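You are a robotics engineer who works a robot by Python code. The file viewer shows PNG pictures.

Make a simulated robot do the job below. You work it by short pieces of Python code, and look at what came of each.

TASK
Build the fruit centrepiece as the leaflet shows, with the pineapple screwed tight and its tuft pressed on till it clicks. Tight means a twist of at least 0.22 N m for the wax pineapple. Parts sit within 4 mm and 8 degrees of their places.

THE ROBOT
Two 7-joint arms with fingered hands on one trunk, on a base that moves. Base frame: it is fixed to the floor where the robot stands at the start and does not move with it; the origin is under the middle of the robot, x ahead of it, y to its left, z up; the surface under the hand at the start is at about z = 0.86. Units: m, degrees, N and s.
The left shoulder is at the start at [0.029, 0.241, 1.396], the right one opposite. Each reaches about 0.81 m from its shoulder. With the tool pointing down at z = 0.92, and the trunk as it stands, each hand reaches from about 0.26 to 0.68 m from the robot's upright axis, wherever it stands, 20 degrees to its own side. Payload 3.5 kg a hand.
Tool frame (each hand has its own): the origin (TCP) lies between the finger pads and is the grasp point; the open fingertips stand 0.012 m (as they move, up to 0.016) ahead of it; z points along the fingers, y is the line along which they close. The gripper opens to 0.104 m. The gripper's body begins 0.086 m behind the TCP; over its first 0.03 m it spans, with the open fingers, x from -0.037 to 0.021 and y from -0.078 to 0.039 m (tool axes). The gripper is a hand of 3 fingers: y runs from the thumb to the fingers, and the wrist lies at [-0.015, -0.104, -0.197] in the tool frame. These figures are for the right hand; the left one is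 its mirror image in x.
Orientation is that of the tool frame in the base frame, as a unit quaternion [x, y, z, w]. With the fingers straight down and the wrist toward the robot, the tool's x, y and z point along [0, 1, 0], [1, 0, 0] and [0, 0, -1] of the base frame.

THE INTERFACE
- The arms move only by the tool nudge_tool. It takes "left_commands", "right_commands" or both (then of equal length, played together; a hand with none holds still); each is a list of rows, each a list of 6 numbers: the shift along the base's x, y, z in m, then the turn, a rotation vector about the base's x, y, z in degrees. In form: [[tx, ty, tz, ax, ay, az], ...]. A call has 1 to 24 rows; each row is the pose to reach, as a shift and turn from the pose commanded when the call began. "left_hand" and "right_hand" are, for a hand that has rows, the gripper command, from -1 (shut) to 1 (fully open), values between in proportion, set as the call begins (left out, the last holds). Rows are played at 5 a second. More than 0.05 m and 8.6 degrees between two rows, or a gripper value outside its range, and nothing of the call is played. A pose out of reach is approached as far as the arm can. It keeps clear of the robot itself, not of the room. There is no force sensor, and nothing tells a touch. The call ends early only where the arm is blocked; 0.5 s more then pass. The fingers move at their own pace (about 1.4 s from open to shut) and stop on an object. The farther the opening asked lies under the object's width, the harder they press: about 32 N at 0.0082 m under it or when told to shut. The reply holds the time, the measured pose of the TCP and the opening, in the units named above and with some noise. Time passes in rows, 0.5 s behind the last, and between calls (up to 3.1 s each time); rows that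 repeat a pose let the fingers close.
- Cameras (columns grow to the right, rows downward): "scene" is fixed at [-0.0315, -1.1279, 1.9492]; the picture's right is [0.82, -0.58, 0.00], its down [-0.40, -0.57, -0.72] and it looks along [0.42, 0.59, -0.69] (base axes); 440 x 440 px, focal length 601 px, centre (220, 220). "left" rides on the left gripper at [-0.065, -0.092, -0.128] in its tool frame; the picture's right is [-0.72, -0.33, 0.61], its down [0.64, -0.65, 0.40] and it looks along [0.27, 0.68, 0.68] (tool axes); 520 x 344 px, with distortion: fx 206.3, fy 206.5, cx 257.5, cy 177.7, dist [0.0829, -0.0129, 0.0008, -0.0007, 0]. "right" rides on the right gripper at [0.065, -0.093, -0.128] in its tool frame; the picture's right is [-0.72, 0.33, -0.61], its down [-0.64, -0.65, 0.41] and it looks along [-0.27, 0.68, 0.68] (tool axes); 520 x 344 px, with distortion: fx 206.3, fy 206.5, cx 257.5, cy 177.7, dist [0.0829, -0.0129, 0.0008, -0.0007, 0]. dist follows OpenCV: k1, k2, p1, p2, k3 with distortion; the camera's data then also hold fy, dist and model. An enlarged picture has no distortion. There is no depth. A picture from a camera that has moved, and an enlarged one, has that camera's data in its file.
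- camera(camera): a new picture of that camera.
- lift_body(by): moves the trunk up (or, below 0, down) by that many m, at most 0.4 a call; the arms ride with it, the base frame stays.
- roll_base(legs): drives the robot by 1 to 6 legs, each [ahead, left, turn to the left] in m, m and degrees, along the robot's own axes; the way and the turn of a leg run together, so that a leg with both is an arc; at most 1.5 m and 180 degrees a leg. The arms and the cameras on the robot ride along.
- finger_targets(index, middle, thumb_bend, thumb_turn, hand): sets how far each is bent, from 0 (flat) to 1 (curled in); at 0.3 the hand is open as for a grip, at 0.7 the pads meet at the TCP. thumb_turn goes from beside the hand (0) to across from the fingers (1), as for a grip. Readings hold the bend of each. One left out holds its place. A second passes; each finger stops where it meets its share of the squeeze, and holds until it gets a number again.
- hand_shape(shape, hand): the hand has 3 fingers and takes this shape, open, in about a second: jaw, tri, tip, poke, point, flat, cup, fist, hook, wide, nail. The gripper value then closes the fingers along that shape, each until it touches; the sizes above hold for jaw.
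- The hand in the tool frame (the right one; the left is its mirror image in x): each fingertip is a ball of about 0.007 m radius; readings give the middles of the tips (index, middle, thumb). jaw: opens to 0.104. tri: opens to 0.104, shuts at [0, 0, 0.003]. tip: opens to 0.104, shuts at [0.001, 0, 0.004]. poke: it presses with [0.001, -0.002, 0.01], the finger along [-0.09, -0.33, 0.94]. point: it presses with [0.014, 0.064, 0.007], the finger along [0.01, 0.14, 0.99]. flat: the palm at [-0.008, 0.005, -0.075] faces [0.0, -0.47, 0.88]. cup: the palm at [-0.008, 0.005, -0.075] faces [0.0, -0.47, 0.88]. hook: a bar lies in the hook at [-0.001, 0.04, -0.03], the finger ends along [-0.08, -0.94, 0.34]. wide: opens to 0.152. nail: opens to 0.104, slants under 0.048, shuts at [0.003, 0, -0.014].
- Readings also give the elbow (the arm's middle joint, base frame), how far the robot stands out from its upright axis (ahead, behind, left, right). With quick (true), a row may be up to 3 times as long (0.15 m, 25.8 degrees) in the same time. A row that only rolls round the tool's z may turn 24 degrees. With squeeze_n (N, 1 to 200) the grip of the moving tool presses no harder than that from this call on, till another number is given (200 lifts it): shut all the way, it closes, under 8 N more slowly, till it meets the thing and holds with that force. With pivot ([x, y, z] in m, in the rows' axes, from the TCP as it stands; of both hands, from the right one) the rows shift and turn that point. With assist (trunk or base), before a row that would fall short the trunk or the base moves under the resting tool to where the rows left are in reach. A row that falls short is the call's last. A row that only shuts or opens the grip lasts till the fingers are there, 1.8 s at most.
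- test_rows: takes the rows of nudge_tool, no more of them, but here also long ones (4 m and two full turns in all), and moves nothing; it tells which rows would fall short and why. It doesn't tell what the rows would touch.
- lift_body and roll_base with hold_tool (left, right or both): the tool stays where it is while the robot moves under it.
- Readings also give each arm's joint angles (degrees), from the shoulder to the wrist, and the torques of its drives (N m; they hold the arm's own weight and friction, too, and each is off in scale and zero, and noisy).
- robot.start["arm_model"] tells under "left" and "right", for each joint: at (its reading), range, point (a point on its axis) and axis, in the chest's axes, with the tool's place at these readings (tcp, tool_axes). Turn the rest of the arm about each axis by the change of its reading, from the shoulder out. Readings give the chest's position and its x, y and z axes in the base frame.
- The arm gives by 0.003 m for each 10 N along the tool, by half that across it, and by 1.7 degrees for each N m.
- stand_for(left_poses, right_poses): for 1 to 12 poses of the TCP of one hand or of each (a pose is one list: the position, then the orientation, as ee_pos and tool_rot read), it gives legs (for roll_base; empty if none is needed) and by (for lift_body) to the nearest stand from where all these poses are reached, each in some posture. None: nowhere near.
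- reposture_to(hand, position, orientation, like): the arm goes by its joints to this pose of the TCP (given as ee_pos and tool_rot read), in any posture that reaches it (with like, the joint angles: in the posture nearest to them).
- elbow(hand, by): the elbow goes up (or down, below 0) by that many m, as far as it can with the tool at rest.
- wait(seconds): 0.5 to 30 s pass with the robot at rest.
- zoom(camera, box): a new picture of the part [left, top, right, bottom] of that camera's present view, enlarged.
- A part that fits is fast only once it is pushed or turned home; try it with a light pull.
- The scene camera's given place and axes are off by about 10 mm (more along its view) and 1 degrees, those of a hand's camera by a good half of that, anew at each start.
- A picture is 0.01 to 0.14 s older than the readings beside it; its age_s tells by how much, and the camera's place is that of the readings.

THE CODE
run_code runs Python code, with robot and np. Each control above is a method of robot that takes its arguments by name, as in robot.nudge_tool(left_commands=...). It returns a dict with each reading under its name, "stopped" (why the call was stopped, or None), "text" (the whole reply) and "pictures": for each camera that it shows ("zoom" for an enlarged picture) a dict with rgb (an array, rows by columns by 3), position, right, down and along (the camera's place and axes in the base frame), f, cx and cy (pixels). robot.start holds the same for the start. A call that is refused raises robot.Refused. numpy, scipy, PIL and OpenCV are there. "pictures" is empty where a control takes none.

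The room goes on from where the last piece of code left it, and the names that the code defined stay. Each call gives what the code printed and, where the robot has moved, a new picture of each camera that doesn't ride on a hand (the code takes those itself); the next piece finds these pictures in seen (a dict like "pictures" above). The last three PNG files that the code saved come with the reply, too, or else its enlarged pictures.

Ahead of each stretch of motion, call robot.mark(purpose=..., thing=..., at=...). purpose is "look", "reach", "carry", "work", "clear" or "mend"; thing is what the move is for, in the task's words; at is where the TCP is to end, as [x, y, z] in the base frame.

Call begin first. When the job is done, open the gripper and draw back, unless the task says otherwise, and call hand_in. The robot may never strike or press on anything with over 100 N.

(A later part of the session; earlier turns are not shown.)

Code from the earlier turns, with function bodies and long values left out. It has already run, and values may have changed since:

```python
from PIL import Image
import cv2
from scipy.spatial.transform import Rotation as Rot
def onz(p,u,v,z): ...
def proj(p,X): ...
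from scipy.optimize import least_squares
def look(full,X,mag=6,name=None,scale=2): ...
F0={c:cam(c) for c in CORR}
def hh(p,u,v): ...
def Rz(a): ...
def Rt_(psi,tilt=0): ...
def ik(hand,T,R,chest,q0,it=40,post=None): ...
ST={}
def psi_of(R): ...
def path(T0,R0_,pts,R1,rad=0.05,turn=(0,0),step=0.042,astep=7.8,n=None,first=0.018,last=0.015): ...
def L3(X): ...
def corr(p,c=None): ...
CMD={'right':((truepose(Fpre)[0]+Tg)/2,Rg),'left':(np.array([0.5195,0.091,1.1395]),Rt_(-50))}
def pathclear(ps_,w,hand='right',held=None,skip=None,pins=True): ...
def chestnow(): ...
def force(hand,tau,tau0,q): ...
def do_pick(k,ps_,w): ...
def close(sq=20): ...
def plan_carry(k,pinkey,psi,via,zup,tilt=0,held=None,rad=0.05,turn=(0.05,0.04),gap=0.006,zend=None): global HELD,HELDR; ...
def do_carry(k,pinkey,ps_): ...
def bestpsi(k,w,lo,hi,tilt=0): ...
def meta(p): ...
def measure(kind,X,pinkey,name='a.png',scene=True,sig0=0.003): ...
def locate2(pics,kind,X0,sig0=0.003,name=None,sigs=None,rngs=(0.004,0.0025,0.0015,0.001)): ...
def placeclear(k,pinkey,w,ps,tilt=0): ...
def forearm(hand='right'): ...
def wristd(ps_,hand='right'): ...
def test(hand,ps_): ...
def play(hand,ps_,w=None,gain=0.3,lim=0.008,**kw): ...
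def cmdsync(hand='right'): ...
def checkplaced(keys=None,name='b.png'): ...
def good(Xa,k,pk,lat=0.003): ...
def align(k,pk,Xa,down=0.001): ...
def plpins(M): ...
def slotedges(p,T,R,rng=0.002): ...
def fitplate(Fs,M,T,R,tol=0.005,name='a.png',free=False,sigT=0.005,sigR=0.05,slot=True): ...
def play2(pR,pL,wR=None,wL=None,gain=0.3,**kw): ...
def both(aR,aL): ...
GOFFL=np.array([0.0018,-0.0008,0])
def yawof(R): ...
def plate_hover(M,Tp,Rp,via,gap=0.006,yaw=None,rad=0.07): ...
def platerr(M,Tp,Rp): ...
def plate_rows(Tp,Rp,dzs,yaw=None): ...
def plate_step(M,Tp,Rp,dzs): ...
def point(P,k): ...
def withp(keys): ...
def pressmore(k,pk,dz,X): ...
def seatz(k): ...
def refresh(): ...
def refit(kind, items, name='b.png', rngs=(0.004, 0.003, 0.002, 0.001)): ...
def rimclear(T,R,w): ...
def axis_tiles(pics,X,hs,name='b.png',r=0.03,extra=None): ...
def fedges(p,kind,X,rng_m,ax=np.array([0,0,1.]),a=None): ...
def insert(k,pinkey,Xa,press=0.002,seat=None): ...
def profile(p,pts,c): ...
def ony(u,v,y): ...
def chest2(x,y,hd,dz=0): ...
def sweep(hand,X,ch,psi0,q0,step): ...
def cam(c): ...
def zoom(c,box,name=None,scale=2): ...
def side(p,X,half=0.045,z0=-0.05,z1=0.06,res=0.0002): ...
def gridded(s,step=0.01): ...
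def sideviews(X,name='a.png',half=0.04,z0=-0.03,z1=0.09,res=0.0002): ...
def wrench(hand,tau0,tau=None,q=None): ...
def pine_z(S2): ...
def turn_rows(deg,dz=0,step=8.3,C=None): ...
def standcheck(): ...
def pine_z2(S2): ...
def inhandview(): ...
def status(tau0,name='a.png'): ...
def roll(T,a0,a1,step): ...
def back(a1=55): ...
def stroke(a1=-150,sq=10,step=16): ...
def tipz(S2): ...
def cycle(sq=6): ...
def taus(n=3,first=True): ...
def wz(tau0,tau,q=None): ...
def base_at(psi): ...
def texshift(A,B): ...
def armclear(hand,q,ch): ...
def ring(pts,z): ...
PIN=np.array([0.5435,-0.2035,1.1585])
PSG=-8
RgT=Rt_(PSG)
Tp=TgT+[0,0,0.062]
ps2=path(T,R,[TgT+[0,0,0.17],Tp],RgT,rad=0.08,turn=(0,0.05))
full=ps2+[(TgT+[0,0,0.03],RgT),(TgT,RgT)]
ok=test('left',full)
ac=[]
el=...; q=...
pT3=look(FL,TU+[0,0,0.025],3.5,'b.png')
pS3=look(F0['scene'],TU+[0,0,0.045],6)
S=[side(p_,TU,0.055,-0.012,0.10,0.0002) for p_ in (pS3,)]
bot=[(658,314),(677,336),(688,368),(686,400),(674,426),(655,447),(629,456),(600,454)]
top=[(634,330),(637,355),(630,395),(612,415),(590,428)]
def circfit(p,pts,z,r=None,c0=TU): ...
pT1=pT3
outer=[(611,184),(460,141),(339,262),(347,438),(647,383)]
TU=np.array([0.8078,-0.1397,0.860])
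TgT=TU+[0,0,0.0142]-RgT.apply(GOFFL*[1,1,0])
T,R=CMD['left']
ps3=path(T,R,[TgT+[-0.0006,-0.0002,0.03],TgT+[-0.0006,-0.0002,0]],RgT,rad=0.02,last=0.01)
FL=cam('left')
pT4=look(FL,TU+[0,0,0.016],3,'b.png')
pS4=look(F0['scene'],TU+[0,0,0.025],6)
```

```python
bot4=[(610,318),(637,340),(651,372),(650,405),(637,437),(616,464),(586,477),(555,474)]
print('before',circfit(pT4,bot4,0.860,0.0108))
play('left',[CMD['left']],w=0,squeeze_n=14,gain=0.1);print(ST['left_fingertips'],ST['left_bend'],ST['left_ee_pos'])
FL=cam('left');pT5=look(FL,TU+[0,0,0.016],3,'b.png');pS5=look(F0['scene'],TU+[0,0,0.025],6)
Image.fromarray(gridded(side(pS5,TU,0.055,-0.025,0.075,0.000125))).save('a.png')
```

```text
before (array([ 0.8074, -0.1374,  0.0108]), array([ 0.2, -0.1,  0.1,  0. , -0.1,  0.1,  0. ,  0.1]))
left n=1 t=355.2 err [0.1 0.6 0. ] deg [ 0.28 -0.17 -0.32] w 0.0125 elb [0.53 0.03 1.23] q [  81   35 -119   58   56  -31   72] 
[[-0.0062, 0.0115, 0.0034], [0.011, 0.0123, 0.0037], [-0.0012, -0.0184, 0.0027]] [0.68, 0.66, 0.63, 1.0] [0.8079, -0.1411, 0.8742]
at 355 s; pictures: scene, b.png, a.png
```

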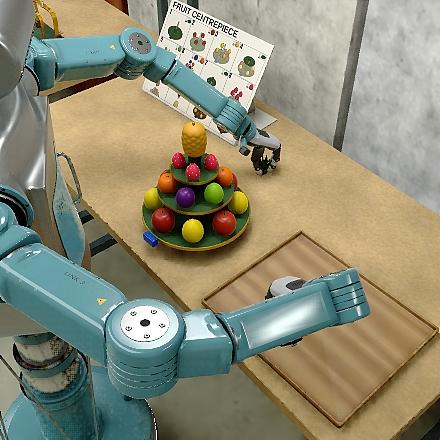

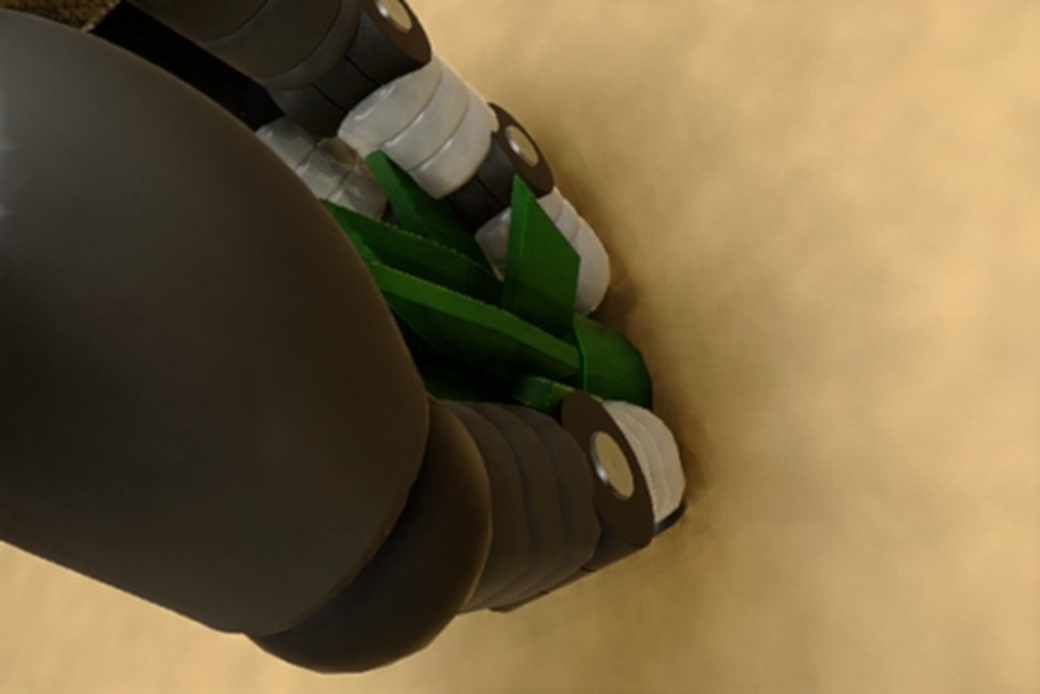

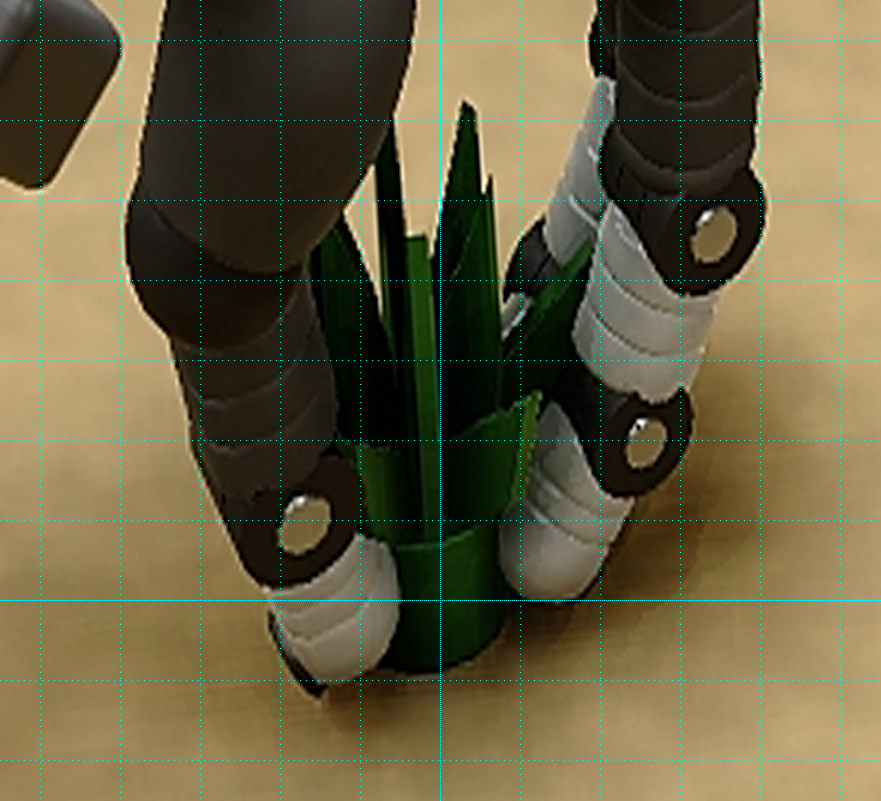

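```python
def kp(r,a,z): return np.array([r*np.cos(np.radians(a)),r*np.sin(np.radians(a)),z])
def sideuv(p,X0,P,half=0.055,z1=0.075,res=0.000125):
    q=corr(p);d=X0[:2]-q['position'][:2];d/=np.linalg.norm(d);n=np.r_[d,0];e=np.array([d[1],-d[0],0]);o=q['position'];P=np.atleast_2d(P)
    t=((X0-o)@n)/((P-o)@n);Y=o+(P-o)*t[:,None]-X0
    return np.c_[(Y@e+half)/res,(z1-Y[:,2])/res]
L_obs=[(kp(0.024,-91.5,0.038),(525,160),(517,176)),(kp(0.0195,-91.5,0.0245),(585,243),(579,260)),(kp(0.024,-31.5,0.038),(393,128),(375,152))]
S_obs=[(kp(0.0127,238.5,0.056),(446,234),(415,237)),(kp(0.0127,-1.5,0.056),(503,108),(467,103)),(kp(0.0127,-61.5,0.056),(522,183),(488,176)),(kp(0.024,-91.5,0.038),(558,402),(540,394))]
for X,a,b in L_obs: print(proj(corr(pT4),TU+X)[0]*2,a)
for X,a,b in S_obs: print(sideuv(pS4,TU,TU+X)[0],a)
def resf(x):
    Rr=Rot.from_rotvec(np.radians(x[3:]));out=[]
    for X,a,b in L_obs: out+=list((proj(corr(pT4),TU+x[:3]/1000+Rr.apply(X))[0]-proj(corr(pT4),TU+X)[0])*2-(np.array(b)-a))
    for X,a,b in S_obs: out+=list(sideuv(pS4,TU,TU+x[:3]/1000+Rr.apply(X))[0]-sideuv(pS4,TU,TU+X)[0]-(np.array(b)-a))
    X=kp(0.0108,235,0);out+=[(sideuv(pS4,TU,TU+x[:3]/1000+Rr.apply(X))[0]-sideuv(pS4,TU,TU+X)[0])[1]+3]
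    return np.r_[out,x[2]*4]
s=least_squares(resf,np.zeros(6));print(s.x.round(2),s.fun.round(1))
Tn,Rn=np.array(ST['left_ee_pos']),Rot.from_quat(ST['left_tool_rot'])
TU2=np.array([0.8074,-0.1374,0.860])+s.x[:3]/1000;Rtu=Rot.from_rotvec(np.radians(s.x[3:]))
HT_=Rn.inv().apply(TU2-Tn);HR_=Rn.inv()*Rtu;print('in hand',HT_.round(4),HR_.apply([0,0,1]).round(3))
Rw=Rz(37.6-60-28.5);RP=Rw*HR_.inv();print('psi',psi_of(RP))
def tcp_for(h,XY=None): return (PIN if XY is None else np.r_[XY,PIN[2]])+[0,0,h]-RP.apply(HT_)
T,R=CMD['left'];TH=tcp_for(0.022)
ps4=path(T,R,[np.r_[T[:2],1.225],TH+[0,0,0.035],TH],RP,rad=0.10,turn=(0.08,0.03),first=0.012)
held=np.array([np.r_[HT_+HR_.apply([0,0,0.008]),0.0135]])
print(len(ps4),pathclear(ps4,0.0125,'left',held=held,pins=False),wristd(ps4,'left').round(3));print(test('left',ps4));print(np.array([p[0] for p in ps4]).round(3))
```

```text
[547.87008602 149.78355052] (525, 160)
[588.79972168 218.74581812] (585, 243)
[406.01487313 118.42976567] (393, 128)
[455.71873569 231.88699618] (446, 234)
[518.68099432 102.13104751] (503, 108)
[535.07058167 181.03644926] (522, 183)
[562.1115868  417.73306841] (558, 402)
[-1.09  1.09  0.28 -1.23 -2.69  3.14] [-0.5  2.4 -1.2 -2.8  1.4 -0.   1.8 -0.3 -1.9 -0.1  1.3  1.6 -1.7 -0.7
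  0.1  1.1]
in hand [ 0.0044 -0.0023  0.0139] [ 0.019 -0.047 -0.999]
psi -62.37845026613493
17 [44, 53, 66, 87, 95, 100, 118, 142, 168, 185, 153, 119, 87, 59, 36, 19, 5] [0.529 0.52  0.507 0.497 0.491 0.49  0.492 0.496 0.492 0.473 0.445 0.415
 0.387 0.359 0.333 0.313 0.308]
True
[[ 0.808 -0.142  0.887]
 [ 0.808 -0.142  0.912]
 [ 0.808 -0.142  0.948]
 [ 0.808 -0.142  0.989]
 [ 0.808 -0.142  1.031]
 [ 0.808 -0.142  1.072]
 [ 0.808 -0.142  1.113]
 [ 0.805 -0.142  1.155]
 [ 0.79  -0.146  1.192]
 [ 0.758 -0.154  1.217]
 [ 0.719 -0.164  1.226]
 [ 0.679 -0.174  1.227]
 [ 0.639 -0.184  1.228]
 [ 0.599 -0.194  1.227]
 [ 0.563 -0.203  1.222]
 [ 0.542 -0.208  1.209]
 [ 0.541 -0.208  1.194]]
at 355 s; pictures: scene
```

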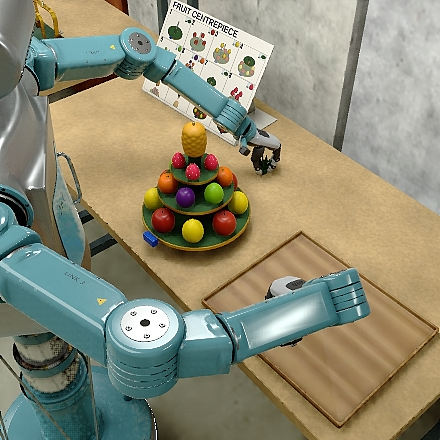

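```python
HT_=np.array([0.003,-0.0023,0.0139]);TH=tcp_for(0.022)
ps4=path(T,R,[np.r_[T[:2],1.04],np.array([0.66,-0.18,1.228]),TH+[0,0,0.033],TH],RP,rad=0.09,turn=(0.08,0.03),first=0.012)
pc=pathclear(ps4,0.0125,'left',held=held,pins=False);print(len(ps4),pc,wristd(ps4,'left').round(3));assert test('left',ps4) and min(pc[:-2])>25
robot.mark(purpose='carry',thing='tuft',at=L3(tcp_for(0)))
play('left',ps4,gain=0.1);print(ST['left_fingertips'])
def pinviews(name='a.png',half=0.03,z0=-0.018,z1=0.085,res=0.000125):
    FR=cam('right');c=PIN+[0,0,0.03];P2=[look(F0['scene'],c,6),look(FR,c,6)];S=[side(p_,PIN,half,z0,z1,res) for p_ in P2]
    Image.fromarray(np.hstack([gridded(s) for s in S])).save(name);return P2,S
P2,S=pinviews();print([s[3] for s in S])
FL=cam('left');pT6=look(FL,PIN+[0,0,0.022],3,'b.png')
```

```text
15 [44, 53, 66, 86, 84, 82, 85, 95, 112, 101, 83, 60, 37, 19, 4] [0.529 0.519 0.507 0.494 0.48  0.464 0.447 0.43  0.416 0.401 0.383 0.359
 0.334 0.314 0.309]
left n=15 t=358.6 err [-1.7 -0.3  1.1] deg [ 0.12 -0.15  0.19] w 0.0132 elb [0.47 0.15 1.39] q [ 127   60 -108  128   92  -60   31] 
[[-0.0056, 0.0097, 0.0032], [0.0105, 0.0126, 0.0042], [0.0002, -0.0171, 0.002]]
[array([ 0.84991472, -0.52692026,  0.        ]), array([ 0.93624848, -0.35133856,  0.        ])]
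at 359 s; pictures: scene, a.png, b.png
```

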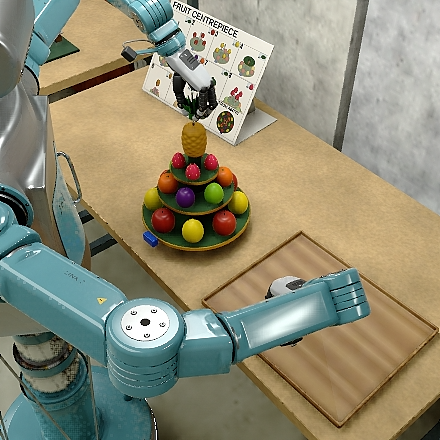

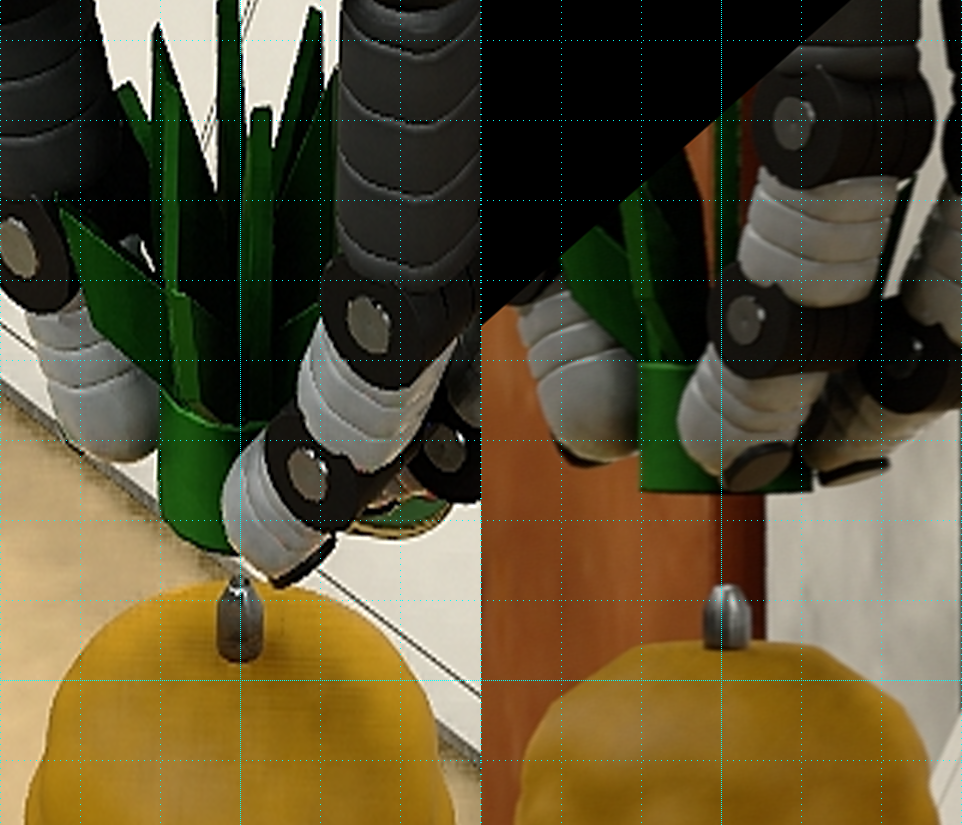

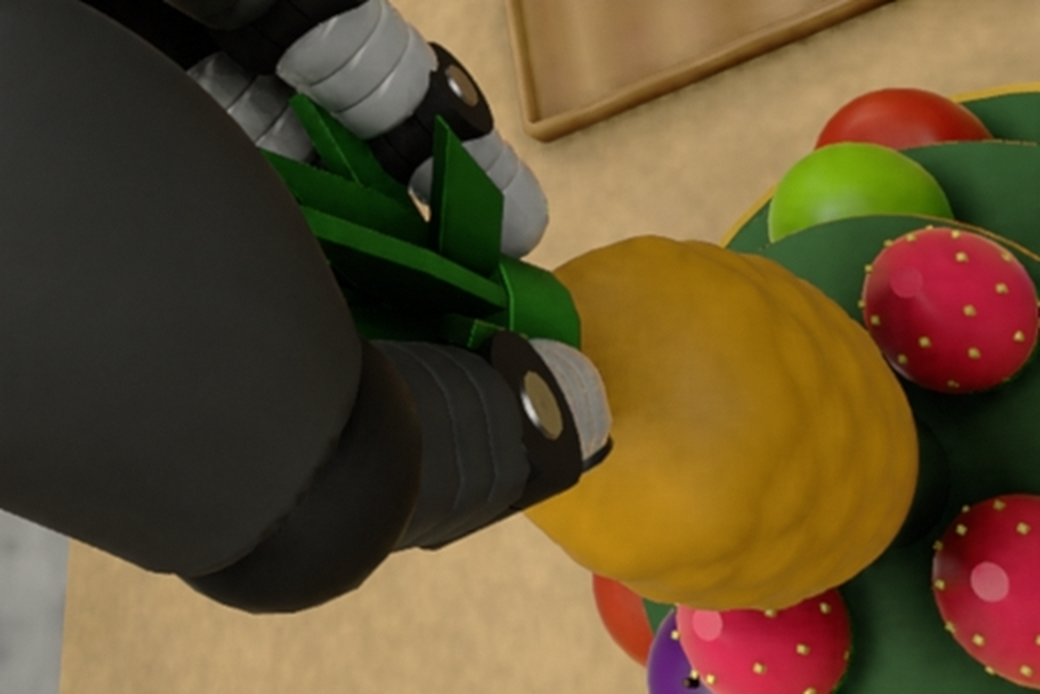

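```python
PIN=np.array([0.5435,-0.2035,1.163])
pL6=look(FL,PIN+[0,0,0.0],3)
sL=side(pL6,PIN,0.04,-0.11,0.06,0.0002);print(sL[3])
Image.fromarray(gridded(sL)).save('a.png')
bot6=[(556,273),(571,291),(580,318),(581,343)];top6=[(500,262),(509,292),(509,322)]
for z in (1.182,1.184): print(z,circfit(pT6,bot6,z,0.0108,PIN),circfit(pT6,top6,z+0.0168,0.0108,PIN))
# finer side views
S=[side(p_,PIN,0.018,-0.008,0.042,0.00006) for p_ in P2]
Image.fromarray(np.hstack([gridded(s,0.005) for s in S])).save('b.png')
print(ST['left_ee_pos'],CMD['left'][0],cmdsync('left'))
```

```text
[-0.3688663  -0.92948246  0.        ]
1.182 (array([ 0.5445, -0.2052,  0.0108]), array([-0.,  0., -0.,  0.])) (array([ 0.5442, -0.2051,  0.0108]), array([ 0., -0.,  0.]))
1.184 (array([ 0.5433, -0.2046,  0.0108]), array([-0.,  0., -0.,  0.])) (array([ 0.5429, -0.2044,  0.0108]), array([ 0., -0.,  0.]))
[0.5403, -0.2079, 1.1953] [ 0.54181136 -0.20765759  1.19432428] [-0.00010535 -0.0007558  -0.00014533]
at 359 s; pictures: scene, a.png, b.png
```

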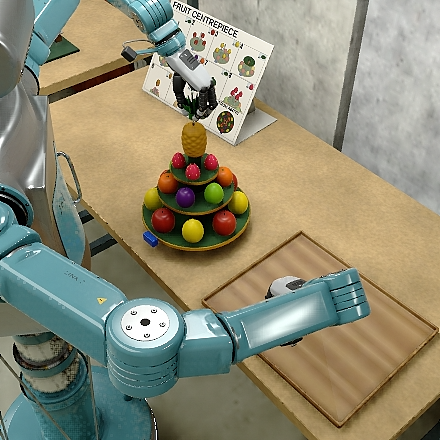

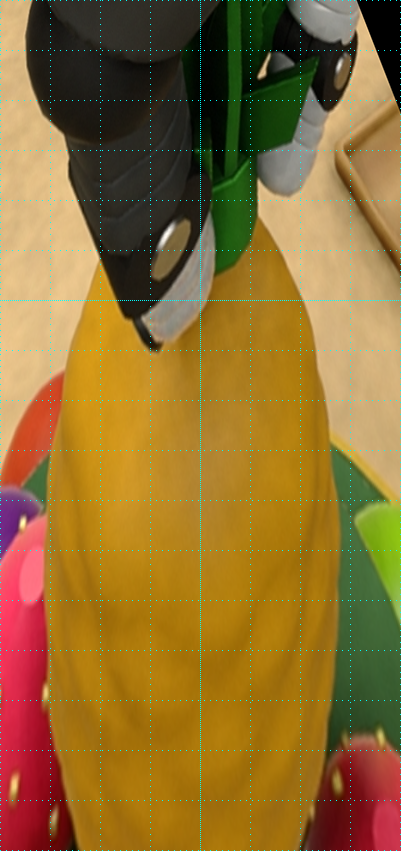

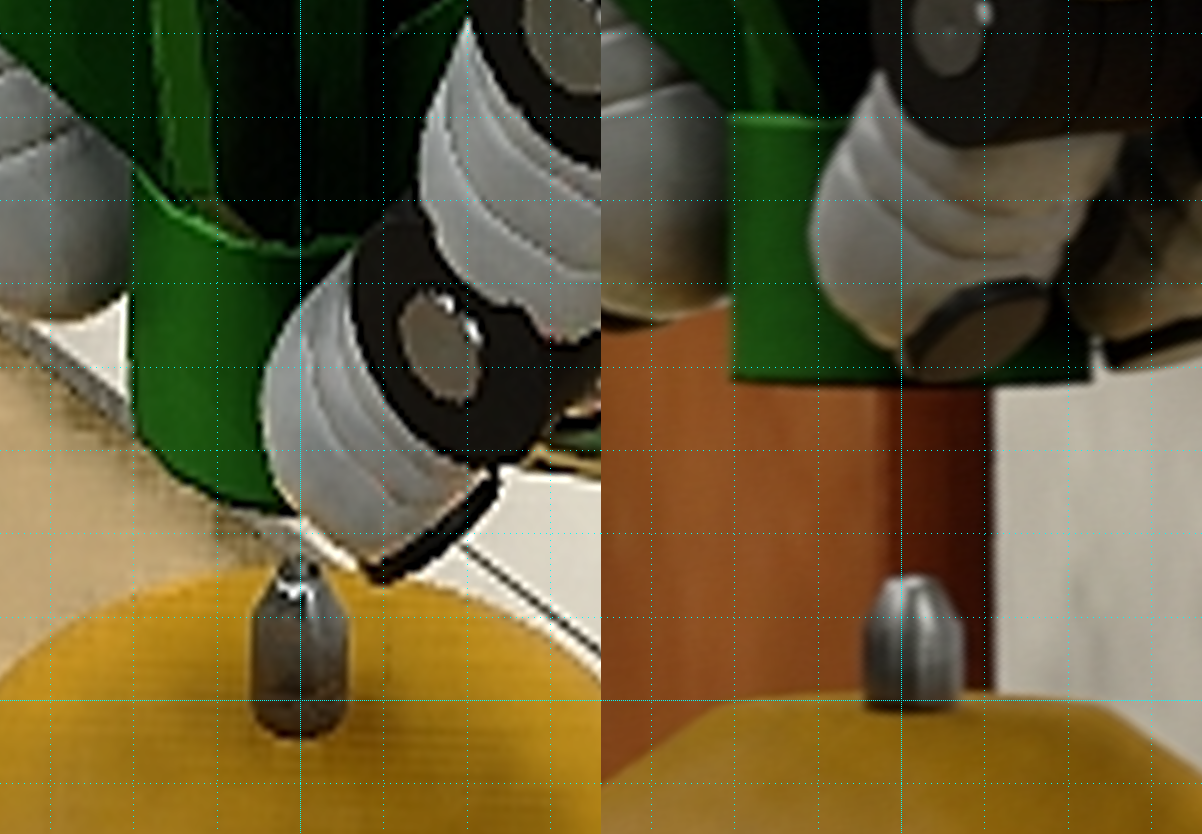

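```python
TSEAT=np.array([0.54085,-0.2063,1.1754])
T,R=CMD['left'];Tm=np.array(ST['left_ee_pos']);off=(T-Tm)*0.6
T1=TSEAT+[0,0,0.0098]+off
play('left',[(np.r_[T1[:2],T1[2]+0.004],R),(T1,R)],gain=0);print('meas-seat',(np.array(ST['left_ee_pos'])-TSEAT)*1000,ST['left_fingertips'])
tauP0=np.array(ST['left_joint torques']);print(tauP0)
def pinviews2(name='b.png'):
    FR=cam('right');c=PIN+[0,0,0.02];P2=[look(F0['scene'],c,6),look(FR,c,6)];S=[side(p_,PIN,0.022,-0.012,0.036,0.00008) for p_ in P2]
    Image.fromarray(np.hstack([gridded(s,0.005) for s in S])).save(name);return P2,S
P2,S=pinviews2()
FL=cam('left');pL7=look(FL,PIN,3);Image.fromarray(gridded(side(pL7,PIN,0.04,-0.11,0.06,0.0002))).save('a.png')
```

```text
left n=2 t=359.3 err [-0.2  0.1  1.1] deg [ 0.11 -0.14  0.17] w 0.0133 elb [0.48 0.16 1.39] q [ 125   61 -108  128   90  -59   31] 
meas-seat [ 0.75  0.2  10.3 ] [[-0.0056, 0.0097, 0.0032], [0.0105, 0.0126, 0.0042], [0.0002, -0.0171, 0.002]]
[10.39 -2.98  6.56 -1.8  -0.24  0.56  0.28]
at 359 s; pictures: scene, b.png, a.png
```

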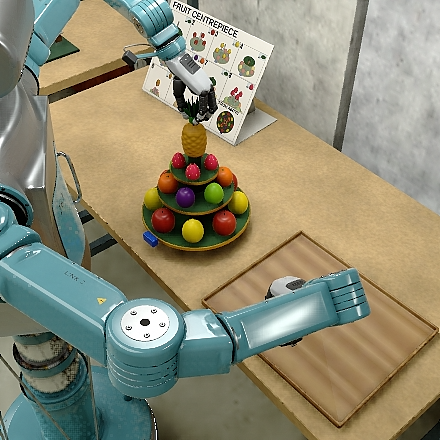

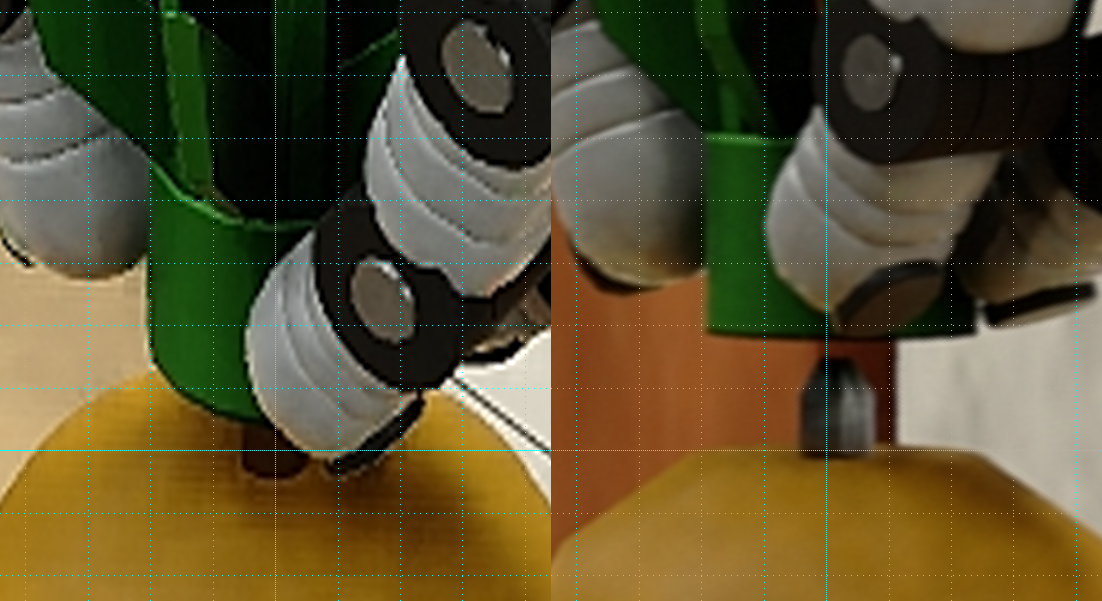

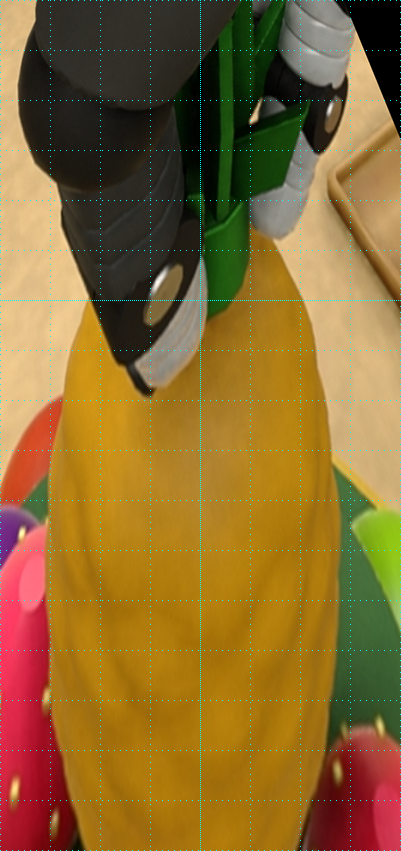

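```python
T,R=CMD['left'];TP0=T.copy();TM0=np.array(ST['left_ee_pos'])
robot.mark(purpose='work',thing='tuft',at=L3(TSEAT))
play('left',[(T+[-0.0004,0,-dz_],R) for dz_ in (0.003,0.006,0.0085,0.0105,0.012)],gain=0)
def pstat():
    print(' moved',((np.array(ST['left_ee_pos'])-TM0)*1000).round(1),'cmd',((CMD['left'][0]-TP0)*1000).round(1),'F',force('left',ST['left_joint torques'],tauP0,ST['left_joint angles']),ST['left_fingertips'],ST['left_joint torques'])
pstat();P2,S=pinviews2()
```

```text
left n=5 t=360.7 err [-0.5 -0.2  1.4] deg [ 0.13 -0.25  0.17] w 0.0129 elb [0.48 0.16 1.38] q [ 124   61 -109  129   88  -58   32] 
 moved [ -0.7  -0.3 -11.7] cmd [ -0.4   0.  -12. ] F [0.1 2.  4.7] [[-0.0065, 0.0086, 0.0023], [0.0105, 0.0126, 0.0042], [0.001, -0.0168, 0.0028]] [8.95, -3.77, 5.2, -1.3, -0.01, 0.42, 0.24]
at 361 s; pictures: scene, b.png
```

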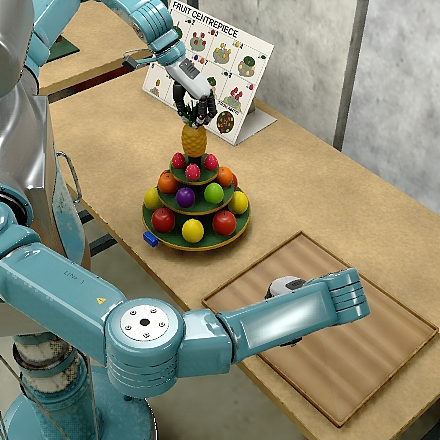

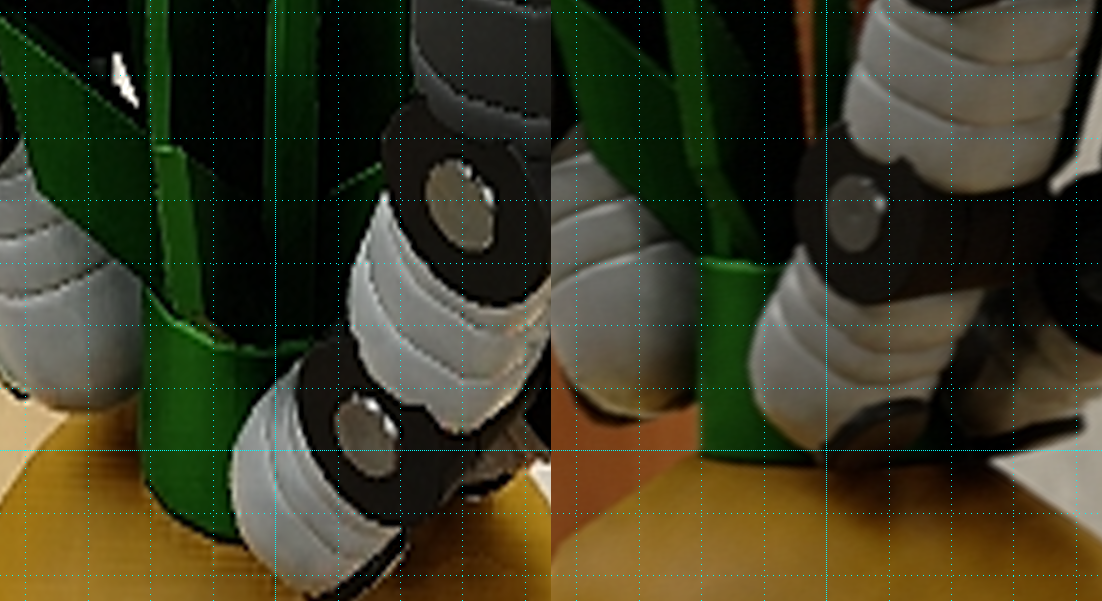

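```python
SA=S
T,R=CMD['left']
play('left',[(T+[0,0,-dz_],R) for dz_ in (0.0012,0.0026,0.004)],w=0,squeeze_n=22,gain=0)
pstat();P2,S=pinviews2()
```

```text
left n=3 t=361.5 err [-1.1 -1.6  4.6] deg [-0.17 -0.44  0.17] w 0.0113 elb [0.47 0.16 1.38] q [ 124   61 -109  129   87  -57   33] 
 moved [ -1.3  -1.7 -12.5] cmd [ -0.4   0.  -16. ] F [-1.   2.  10.9] [[-0.0052, 0.0057, 0.0021], [0.0111, 0.0118, 0.0037], [0.0014, -0.0137, 0.0019]] [6.48, -3.46, 3.39, -1.03, -0.02, 0.0, 0.28]
at 362 s; pictures: scene, b.png
```

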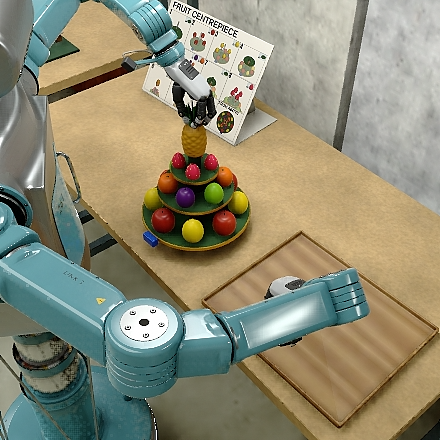

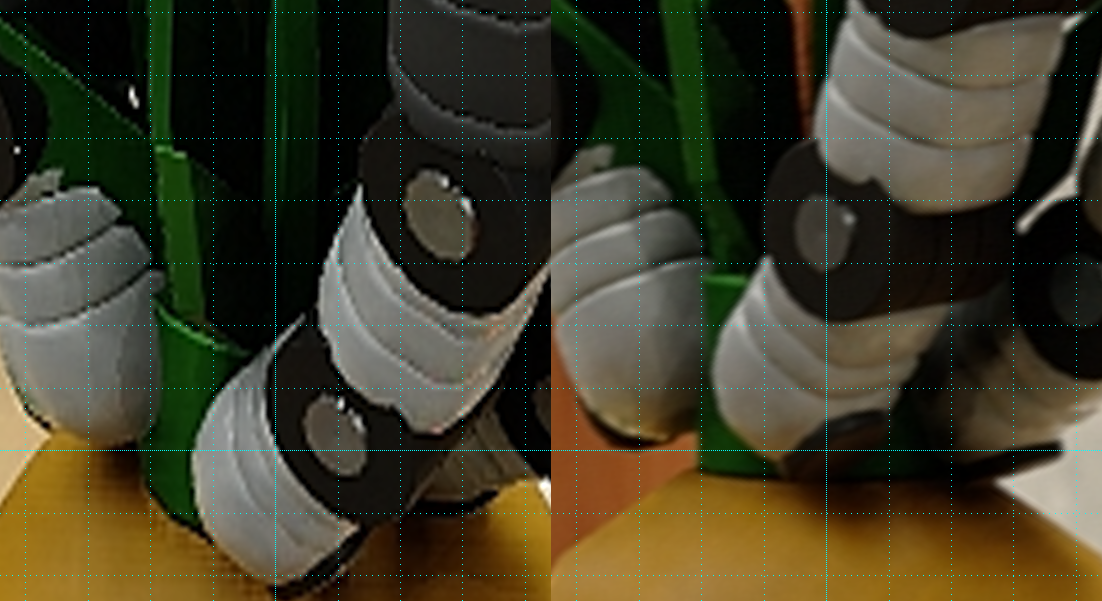

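```python
SB=S
T,R=CMD['left']
play('left',[(T+[0,0,dz_],R) for dz_ in (0.003,0.0055,0.0078)],w=0,squeeze_n=12,gain=0)
pstat();P2,S=pinviews2()
def shift2(A,B,box,m=45):
    r0,r1,c0,c1=box;a=A[0][r0:r1,c0:c1].astype(np.float32);R0_=max(r0-m,0);C0_=max(c0-m,0);b=B[0][R0_:r1+m,C0_:c1+m].astype(np.float32)
    mm=cv2.matchTemplate(b,a,cv2.TM_CCOEFF_NORMED);i,j=np.unravel_index(mm.argmax(),mm.shape);return round((j+C0_-c0)*0.08,2),round(-(i+R0_-r0)*0.08,2),round(float(mm.max()),2)
print('leaf shift (right, up) mm',shift2(SA[0],S[0],(60,260,140,330)),shift2(SA[0],SB[0],(60,260,140,330)))
```

```text
left n=3 t=362.7 err [-1.1 -0.4 -2.5] deg [-0.17  0.04 -0.29] w 0.0091 elb [0.47 0.16 1.38] q [ 125   61 -110  129   88  -57   32] 
 moved [ -1.3  -0.5 -11.8] cmd [-0.4  0.  -8.2] F [-3.7  0.9 -3.4] [[-0.0064, 0.0054, 0.0036], [0.0113, 0.0121, 0.0045], [0.0008, -0.0124, 0.0018]] [11.74, -2.43, 8.36, -3.62, -0.9, 0.8, 0.2]
leaf shift (right, up) mm (np.float64(-0.4), np.float64(3.6), 0.44) (np.float64(0.0), np.float64(0.08), 0.89)
at 363 s; pictures: scene, b.png
```

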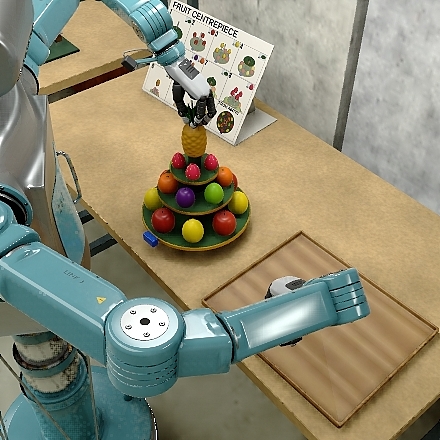

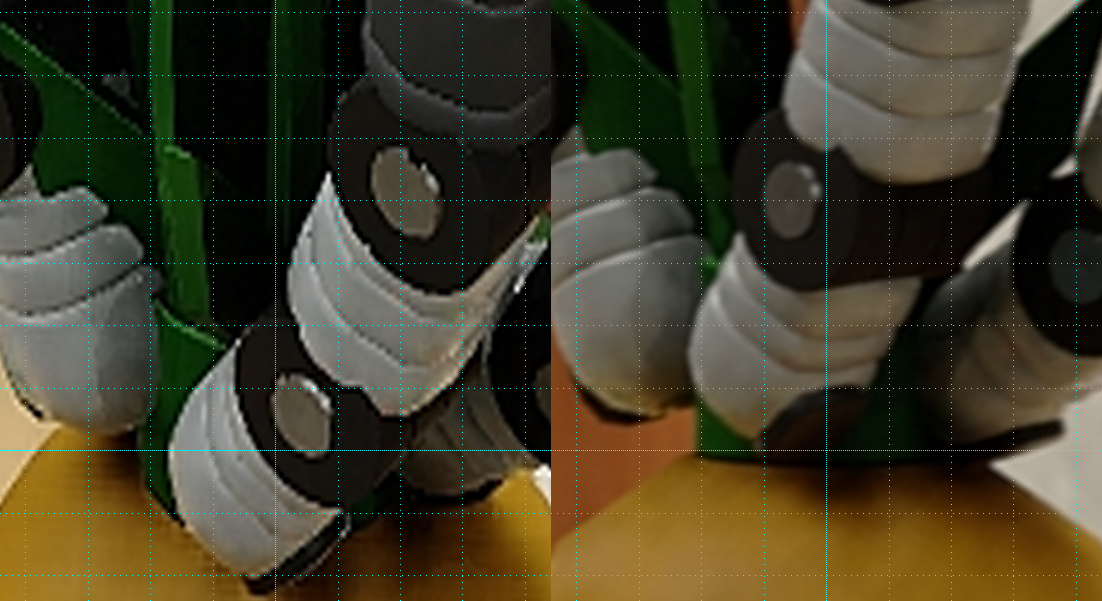

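```python
SC=S
T,R=CMD['left']
play('left',[(T+[0,0,0.0022],R)],gain=0)
pstat();P2,S=pinviews2()
print('leaf shift (right, up) mm',shift2(SC[0],S[0],(125,200,140,215),30),shift2(SA[0],S[0],(125,200,140,215),30))
```

```text
left n=1 t=363.4 err [-0.1  1.1 -0.5] deg [-0.06  0.06 -0.07] w 0.0092 elb [0.47 0.16 1.39] q [ 125   61 -110  129   89  -57   32] 
 moved [-0.3  1.  -7.6] cmd [-0.4  0.  -6. ] F [-1.4  1.5 -0.4] [[-0.0055, 0.0059, 0.0036], [0.0113, 0.0121, 0.0045], [-0.0005, -0.013, 0.0025]] [11.12, -3.65, 6.79, -2.51, -0.45, 0.39, 0.24]
leaf shift (right, up) mm (np.float64(2.4), np.float64(2.4), 0.26) (np.float64(-2.4), np.float64(2.4), 0.28)
at 363 s; pictures: scene, b.png
```

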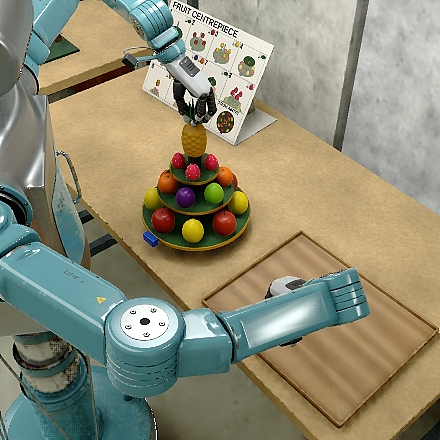

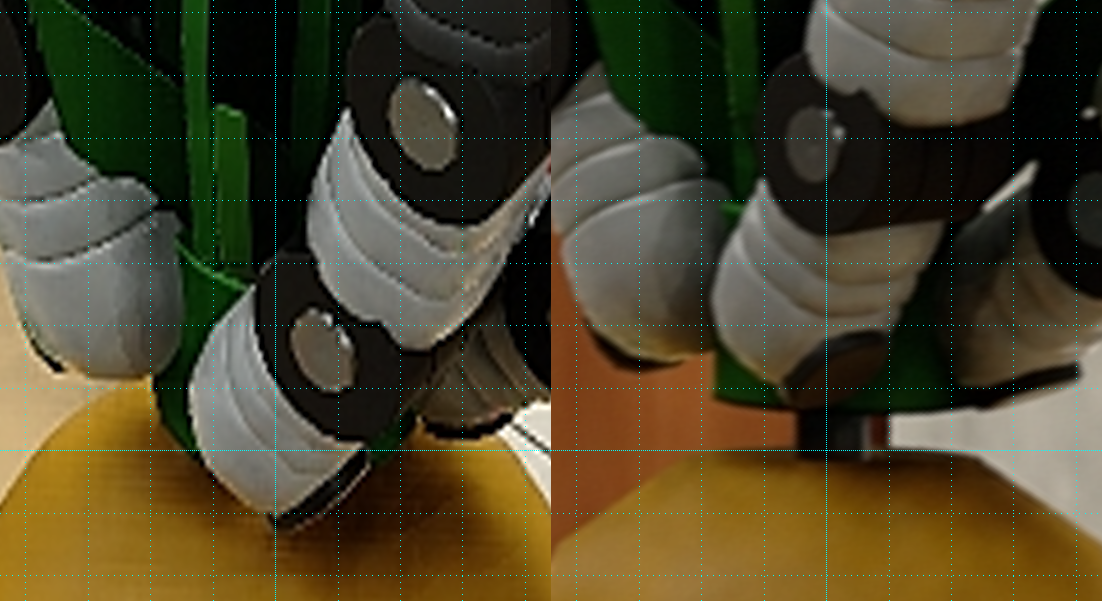

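```python
T,R=CMD['left']
robot.mark(purpose='mend',thing='tuft',at=L3(TSEAT))
def gapR(S):
    im,a,zz,e=S[1];g=im.astype(np.float32);return g
strips=[]
for i,dz_ in enumerate((0.0028,0.0043,0.0058)):
    play('left',[(T+[-0.0016,-0.0008,-dz_],R)],gain=0);pstat();P2,S=pinviews2();strips.append(gridded(S[1],0.005)[150:540,60:490])
Image.fromarray(np.hstack(strips)).save('a.png')
```

```text
left n=1 t=364.1 err [-0.2  0.8 -0.2] deg [-0.06  0.06 -0.07] w 0.0096 elb [0.48 0.16 1.39] q [ 125   61 -110  129   88  -57   32] 
 moved [ -2.   -0.1 -10.1] cmd [-2.  -0.8 -8.8] F [-1.1  3.2  2.6] [[-0.0055, 0.0059, 0.0036], [0.0113, 0.0121, 0.0045], [-0.0005, -0.013, 0.0025]] [9.64, -3.85, 6.49, -2.1, -0.19, 0.51, 0.27]
left n=1 t=364.9 err [ 0.6 -0.7  1.2] deg [-0.06  0.06 -0.07] w 0.0092 elb [0.48 0.16 1.39] q [ 124   61 -110  129   88  -57   32] 
 moved [ -1.2  -1.6 -10.2] cmd [ -2.   -0.8 -10.3] F [-0.5  1.7  2.5] [[-0.0055, 0.0059, 0.0036], [0.0113, 0.0121, 0.0045], [0.0001, -0.0143, 0.003]] [9.62, -3.5, 6.11, -1.74, -0.27, 0.45, 0.27]
left n=1 t=365.6 err [ 0.6 -0.9  2.2] deg [-0.06  0.06 -0.07] w 0.0095 elb [0.47 0.16 1.38] q [ 124   61 -110  129   88  -57   32] 
 moved [ -1.2  -1.8 -10.7] cmd [ -2.   -0.8 -11.8] F [-1.7  2.1  2. ] [[-0.0061, 0.0045, 0.0027], [0.0113, 0.0121, 0.0045], [0.0001, -0.0143, 0.003]] [10.19, -3.63, 6.18, -2.32, -0.4, 0.42, 0.22]
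at 366 s; pictures: scene, b.png, a.png
```

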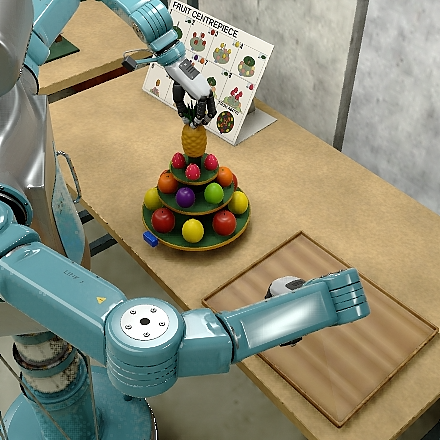

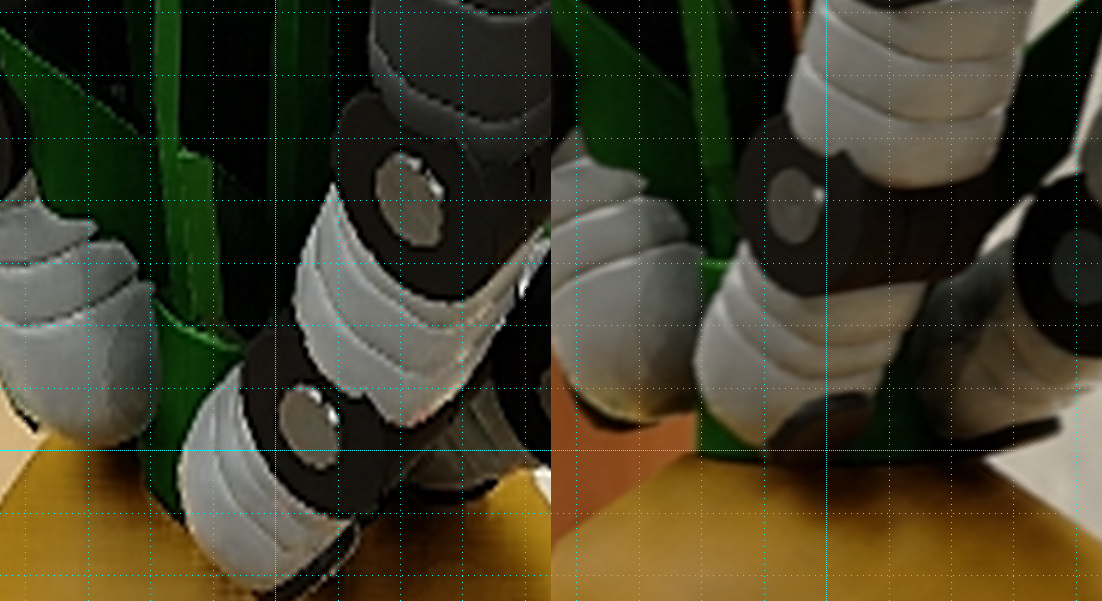

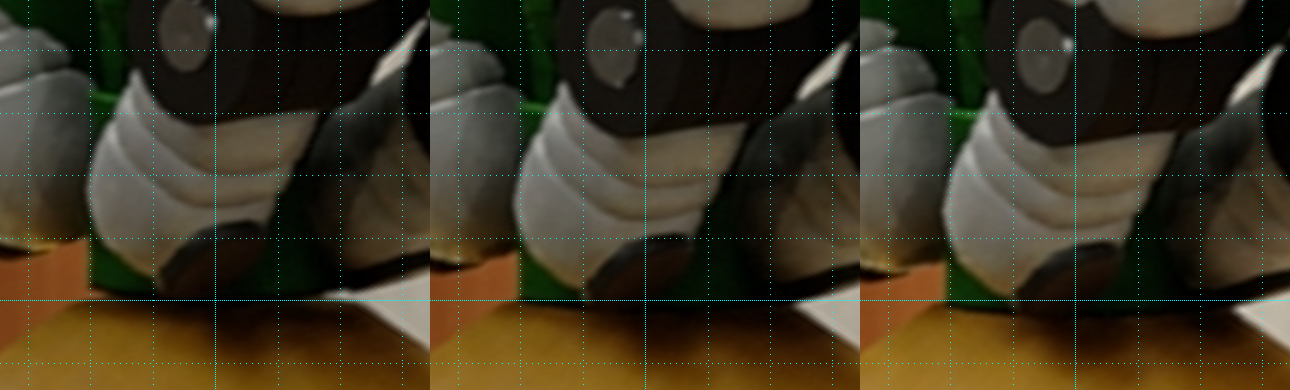

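```python
T,R=CMD['left']
RV=Rt_(psi_of(R));TG2=np.array([0.5448,-0.2044,1.1757])
play('left',[(T+[0,0,0.0008],R)],w=0.036,gain=0)
play('left',[(TG2,RV)],gain=0);print((np.array(ST['left_ee_pos'])-TG2)*1000,ST['left_fingertips'])
tauQ0=np.array(ST['left_joint torques']);print(tauQ0)
P2,S=pinviews('a.png');P2b,Sb=pinviews2('b.png')
FL=cam('left');pL8=look(FL,PIN+[0,0,0.012],3,'c.png')
```

```text
left n=1 t=366.9 err [-0.6 -0.7 -0.3] deg [-0.06  0.06 -0.07] w 0.0353 elb [0.47 0.16 1.38] q [ 124   61 -110  129   88  -57   32] 
left n=1 t=367.6 err [ 0.5 -0.2  1. ] deg [-0.08 -0.14 -0.1 ] w 0.0356 elb [0.47 0.17 1.38] q [ 124   64 -110  130   87  -55   31] 
[ 0.5 -0.2  1. ] [[-0.0058, 0.0238, 0.0044], [0.0107, 0.0253, 0.0035], [-0.0002, -0.026, 0.0029]]
[10.44 -3.47  6.75 -1.56 -0.23  0.56  0.3 ]
at 368 s; pictures: scene, a.png, b.png, c.png
```

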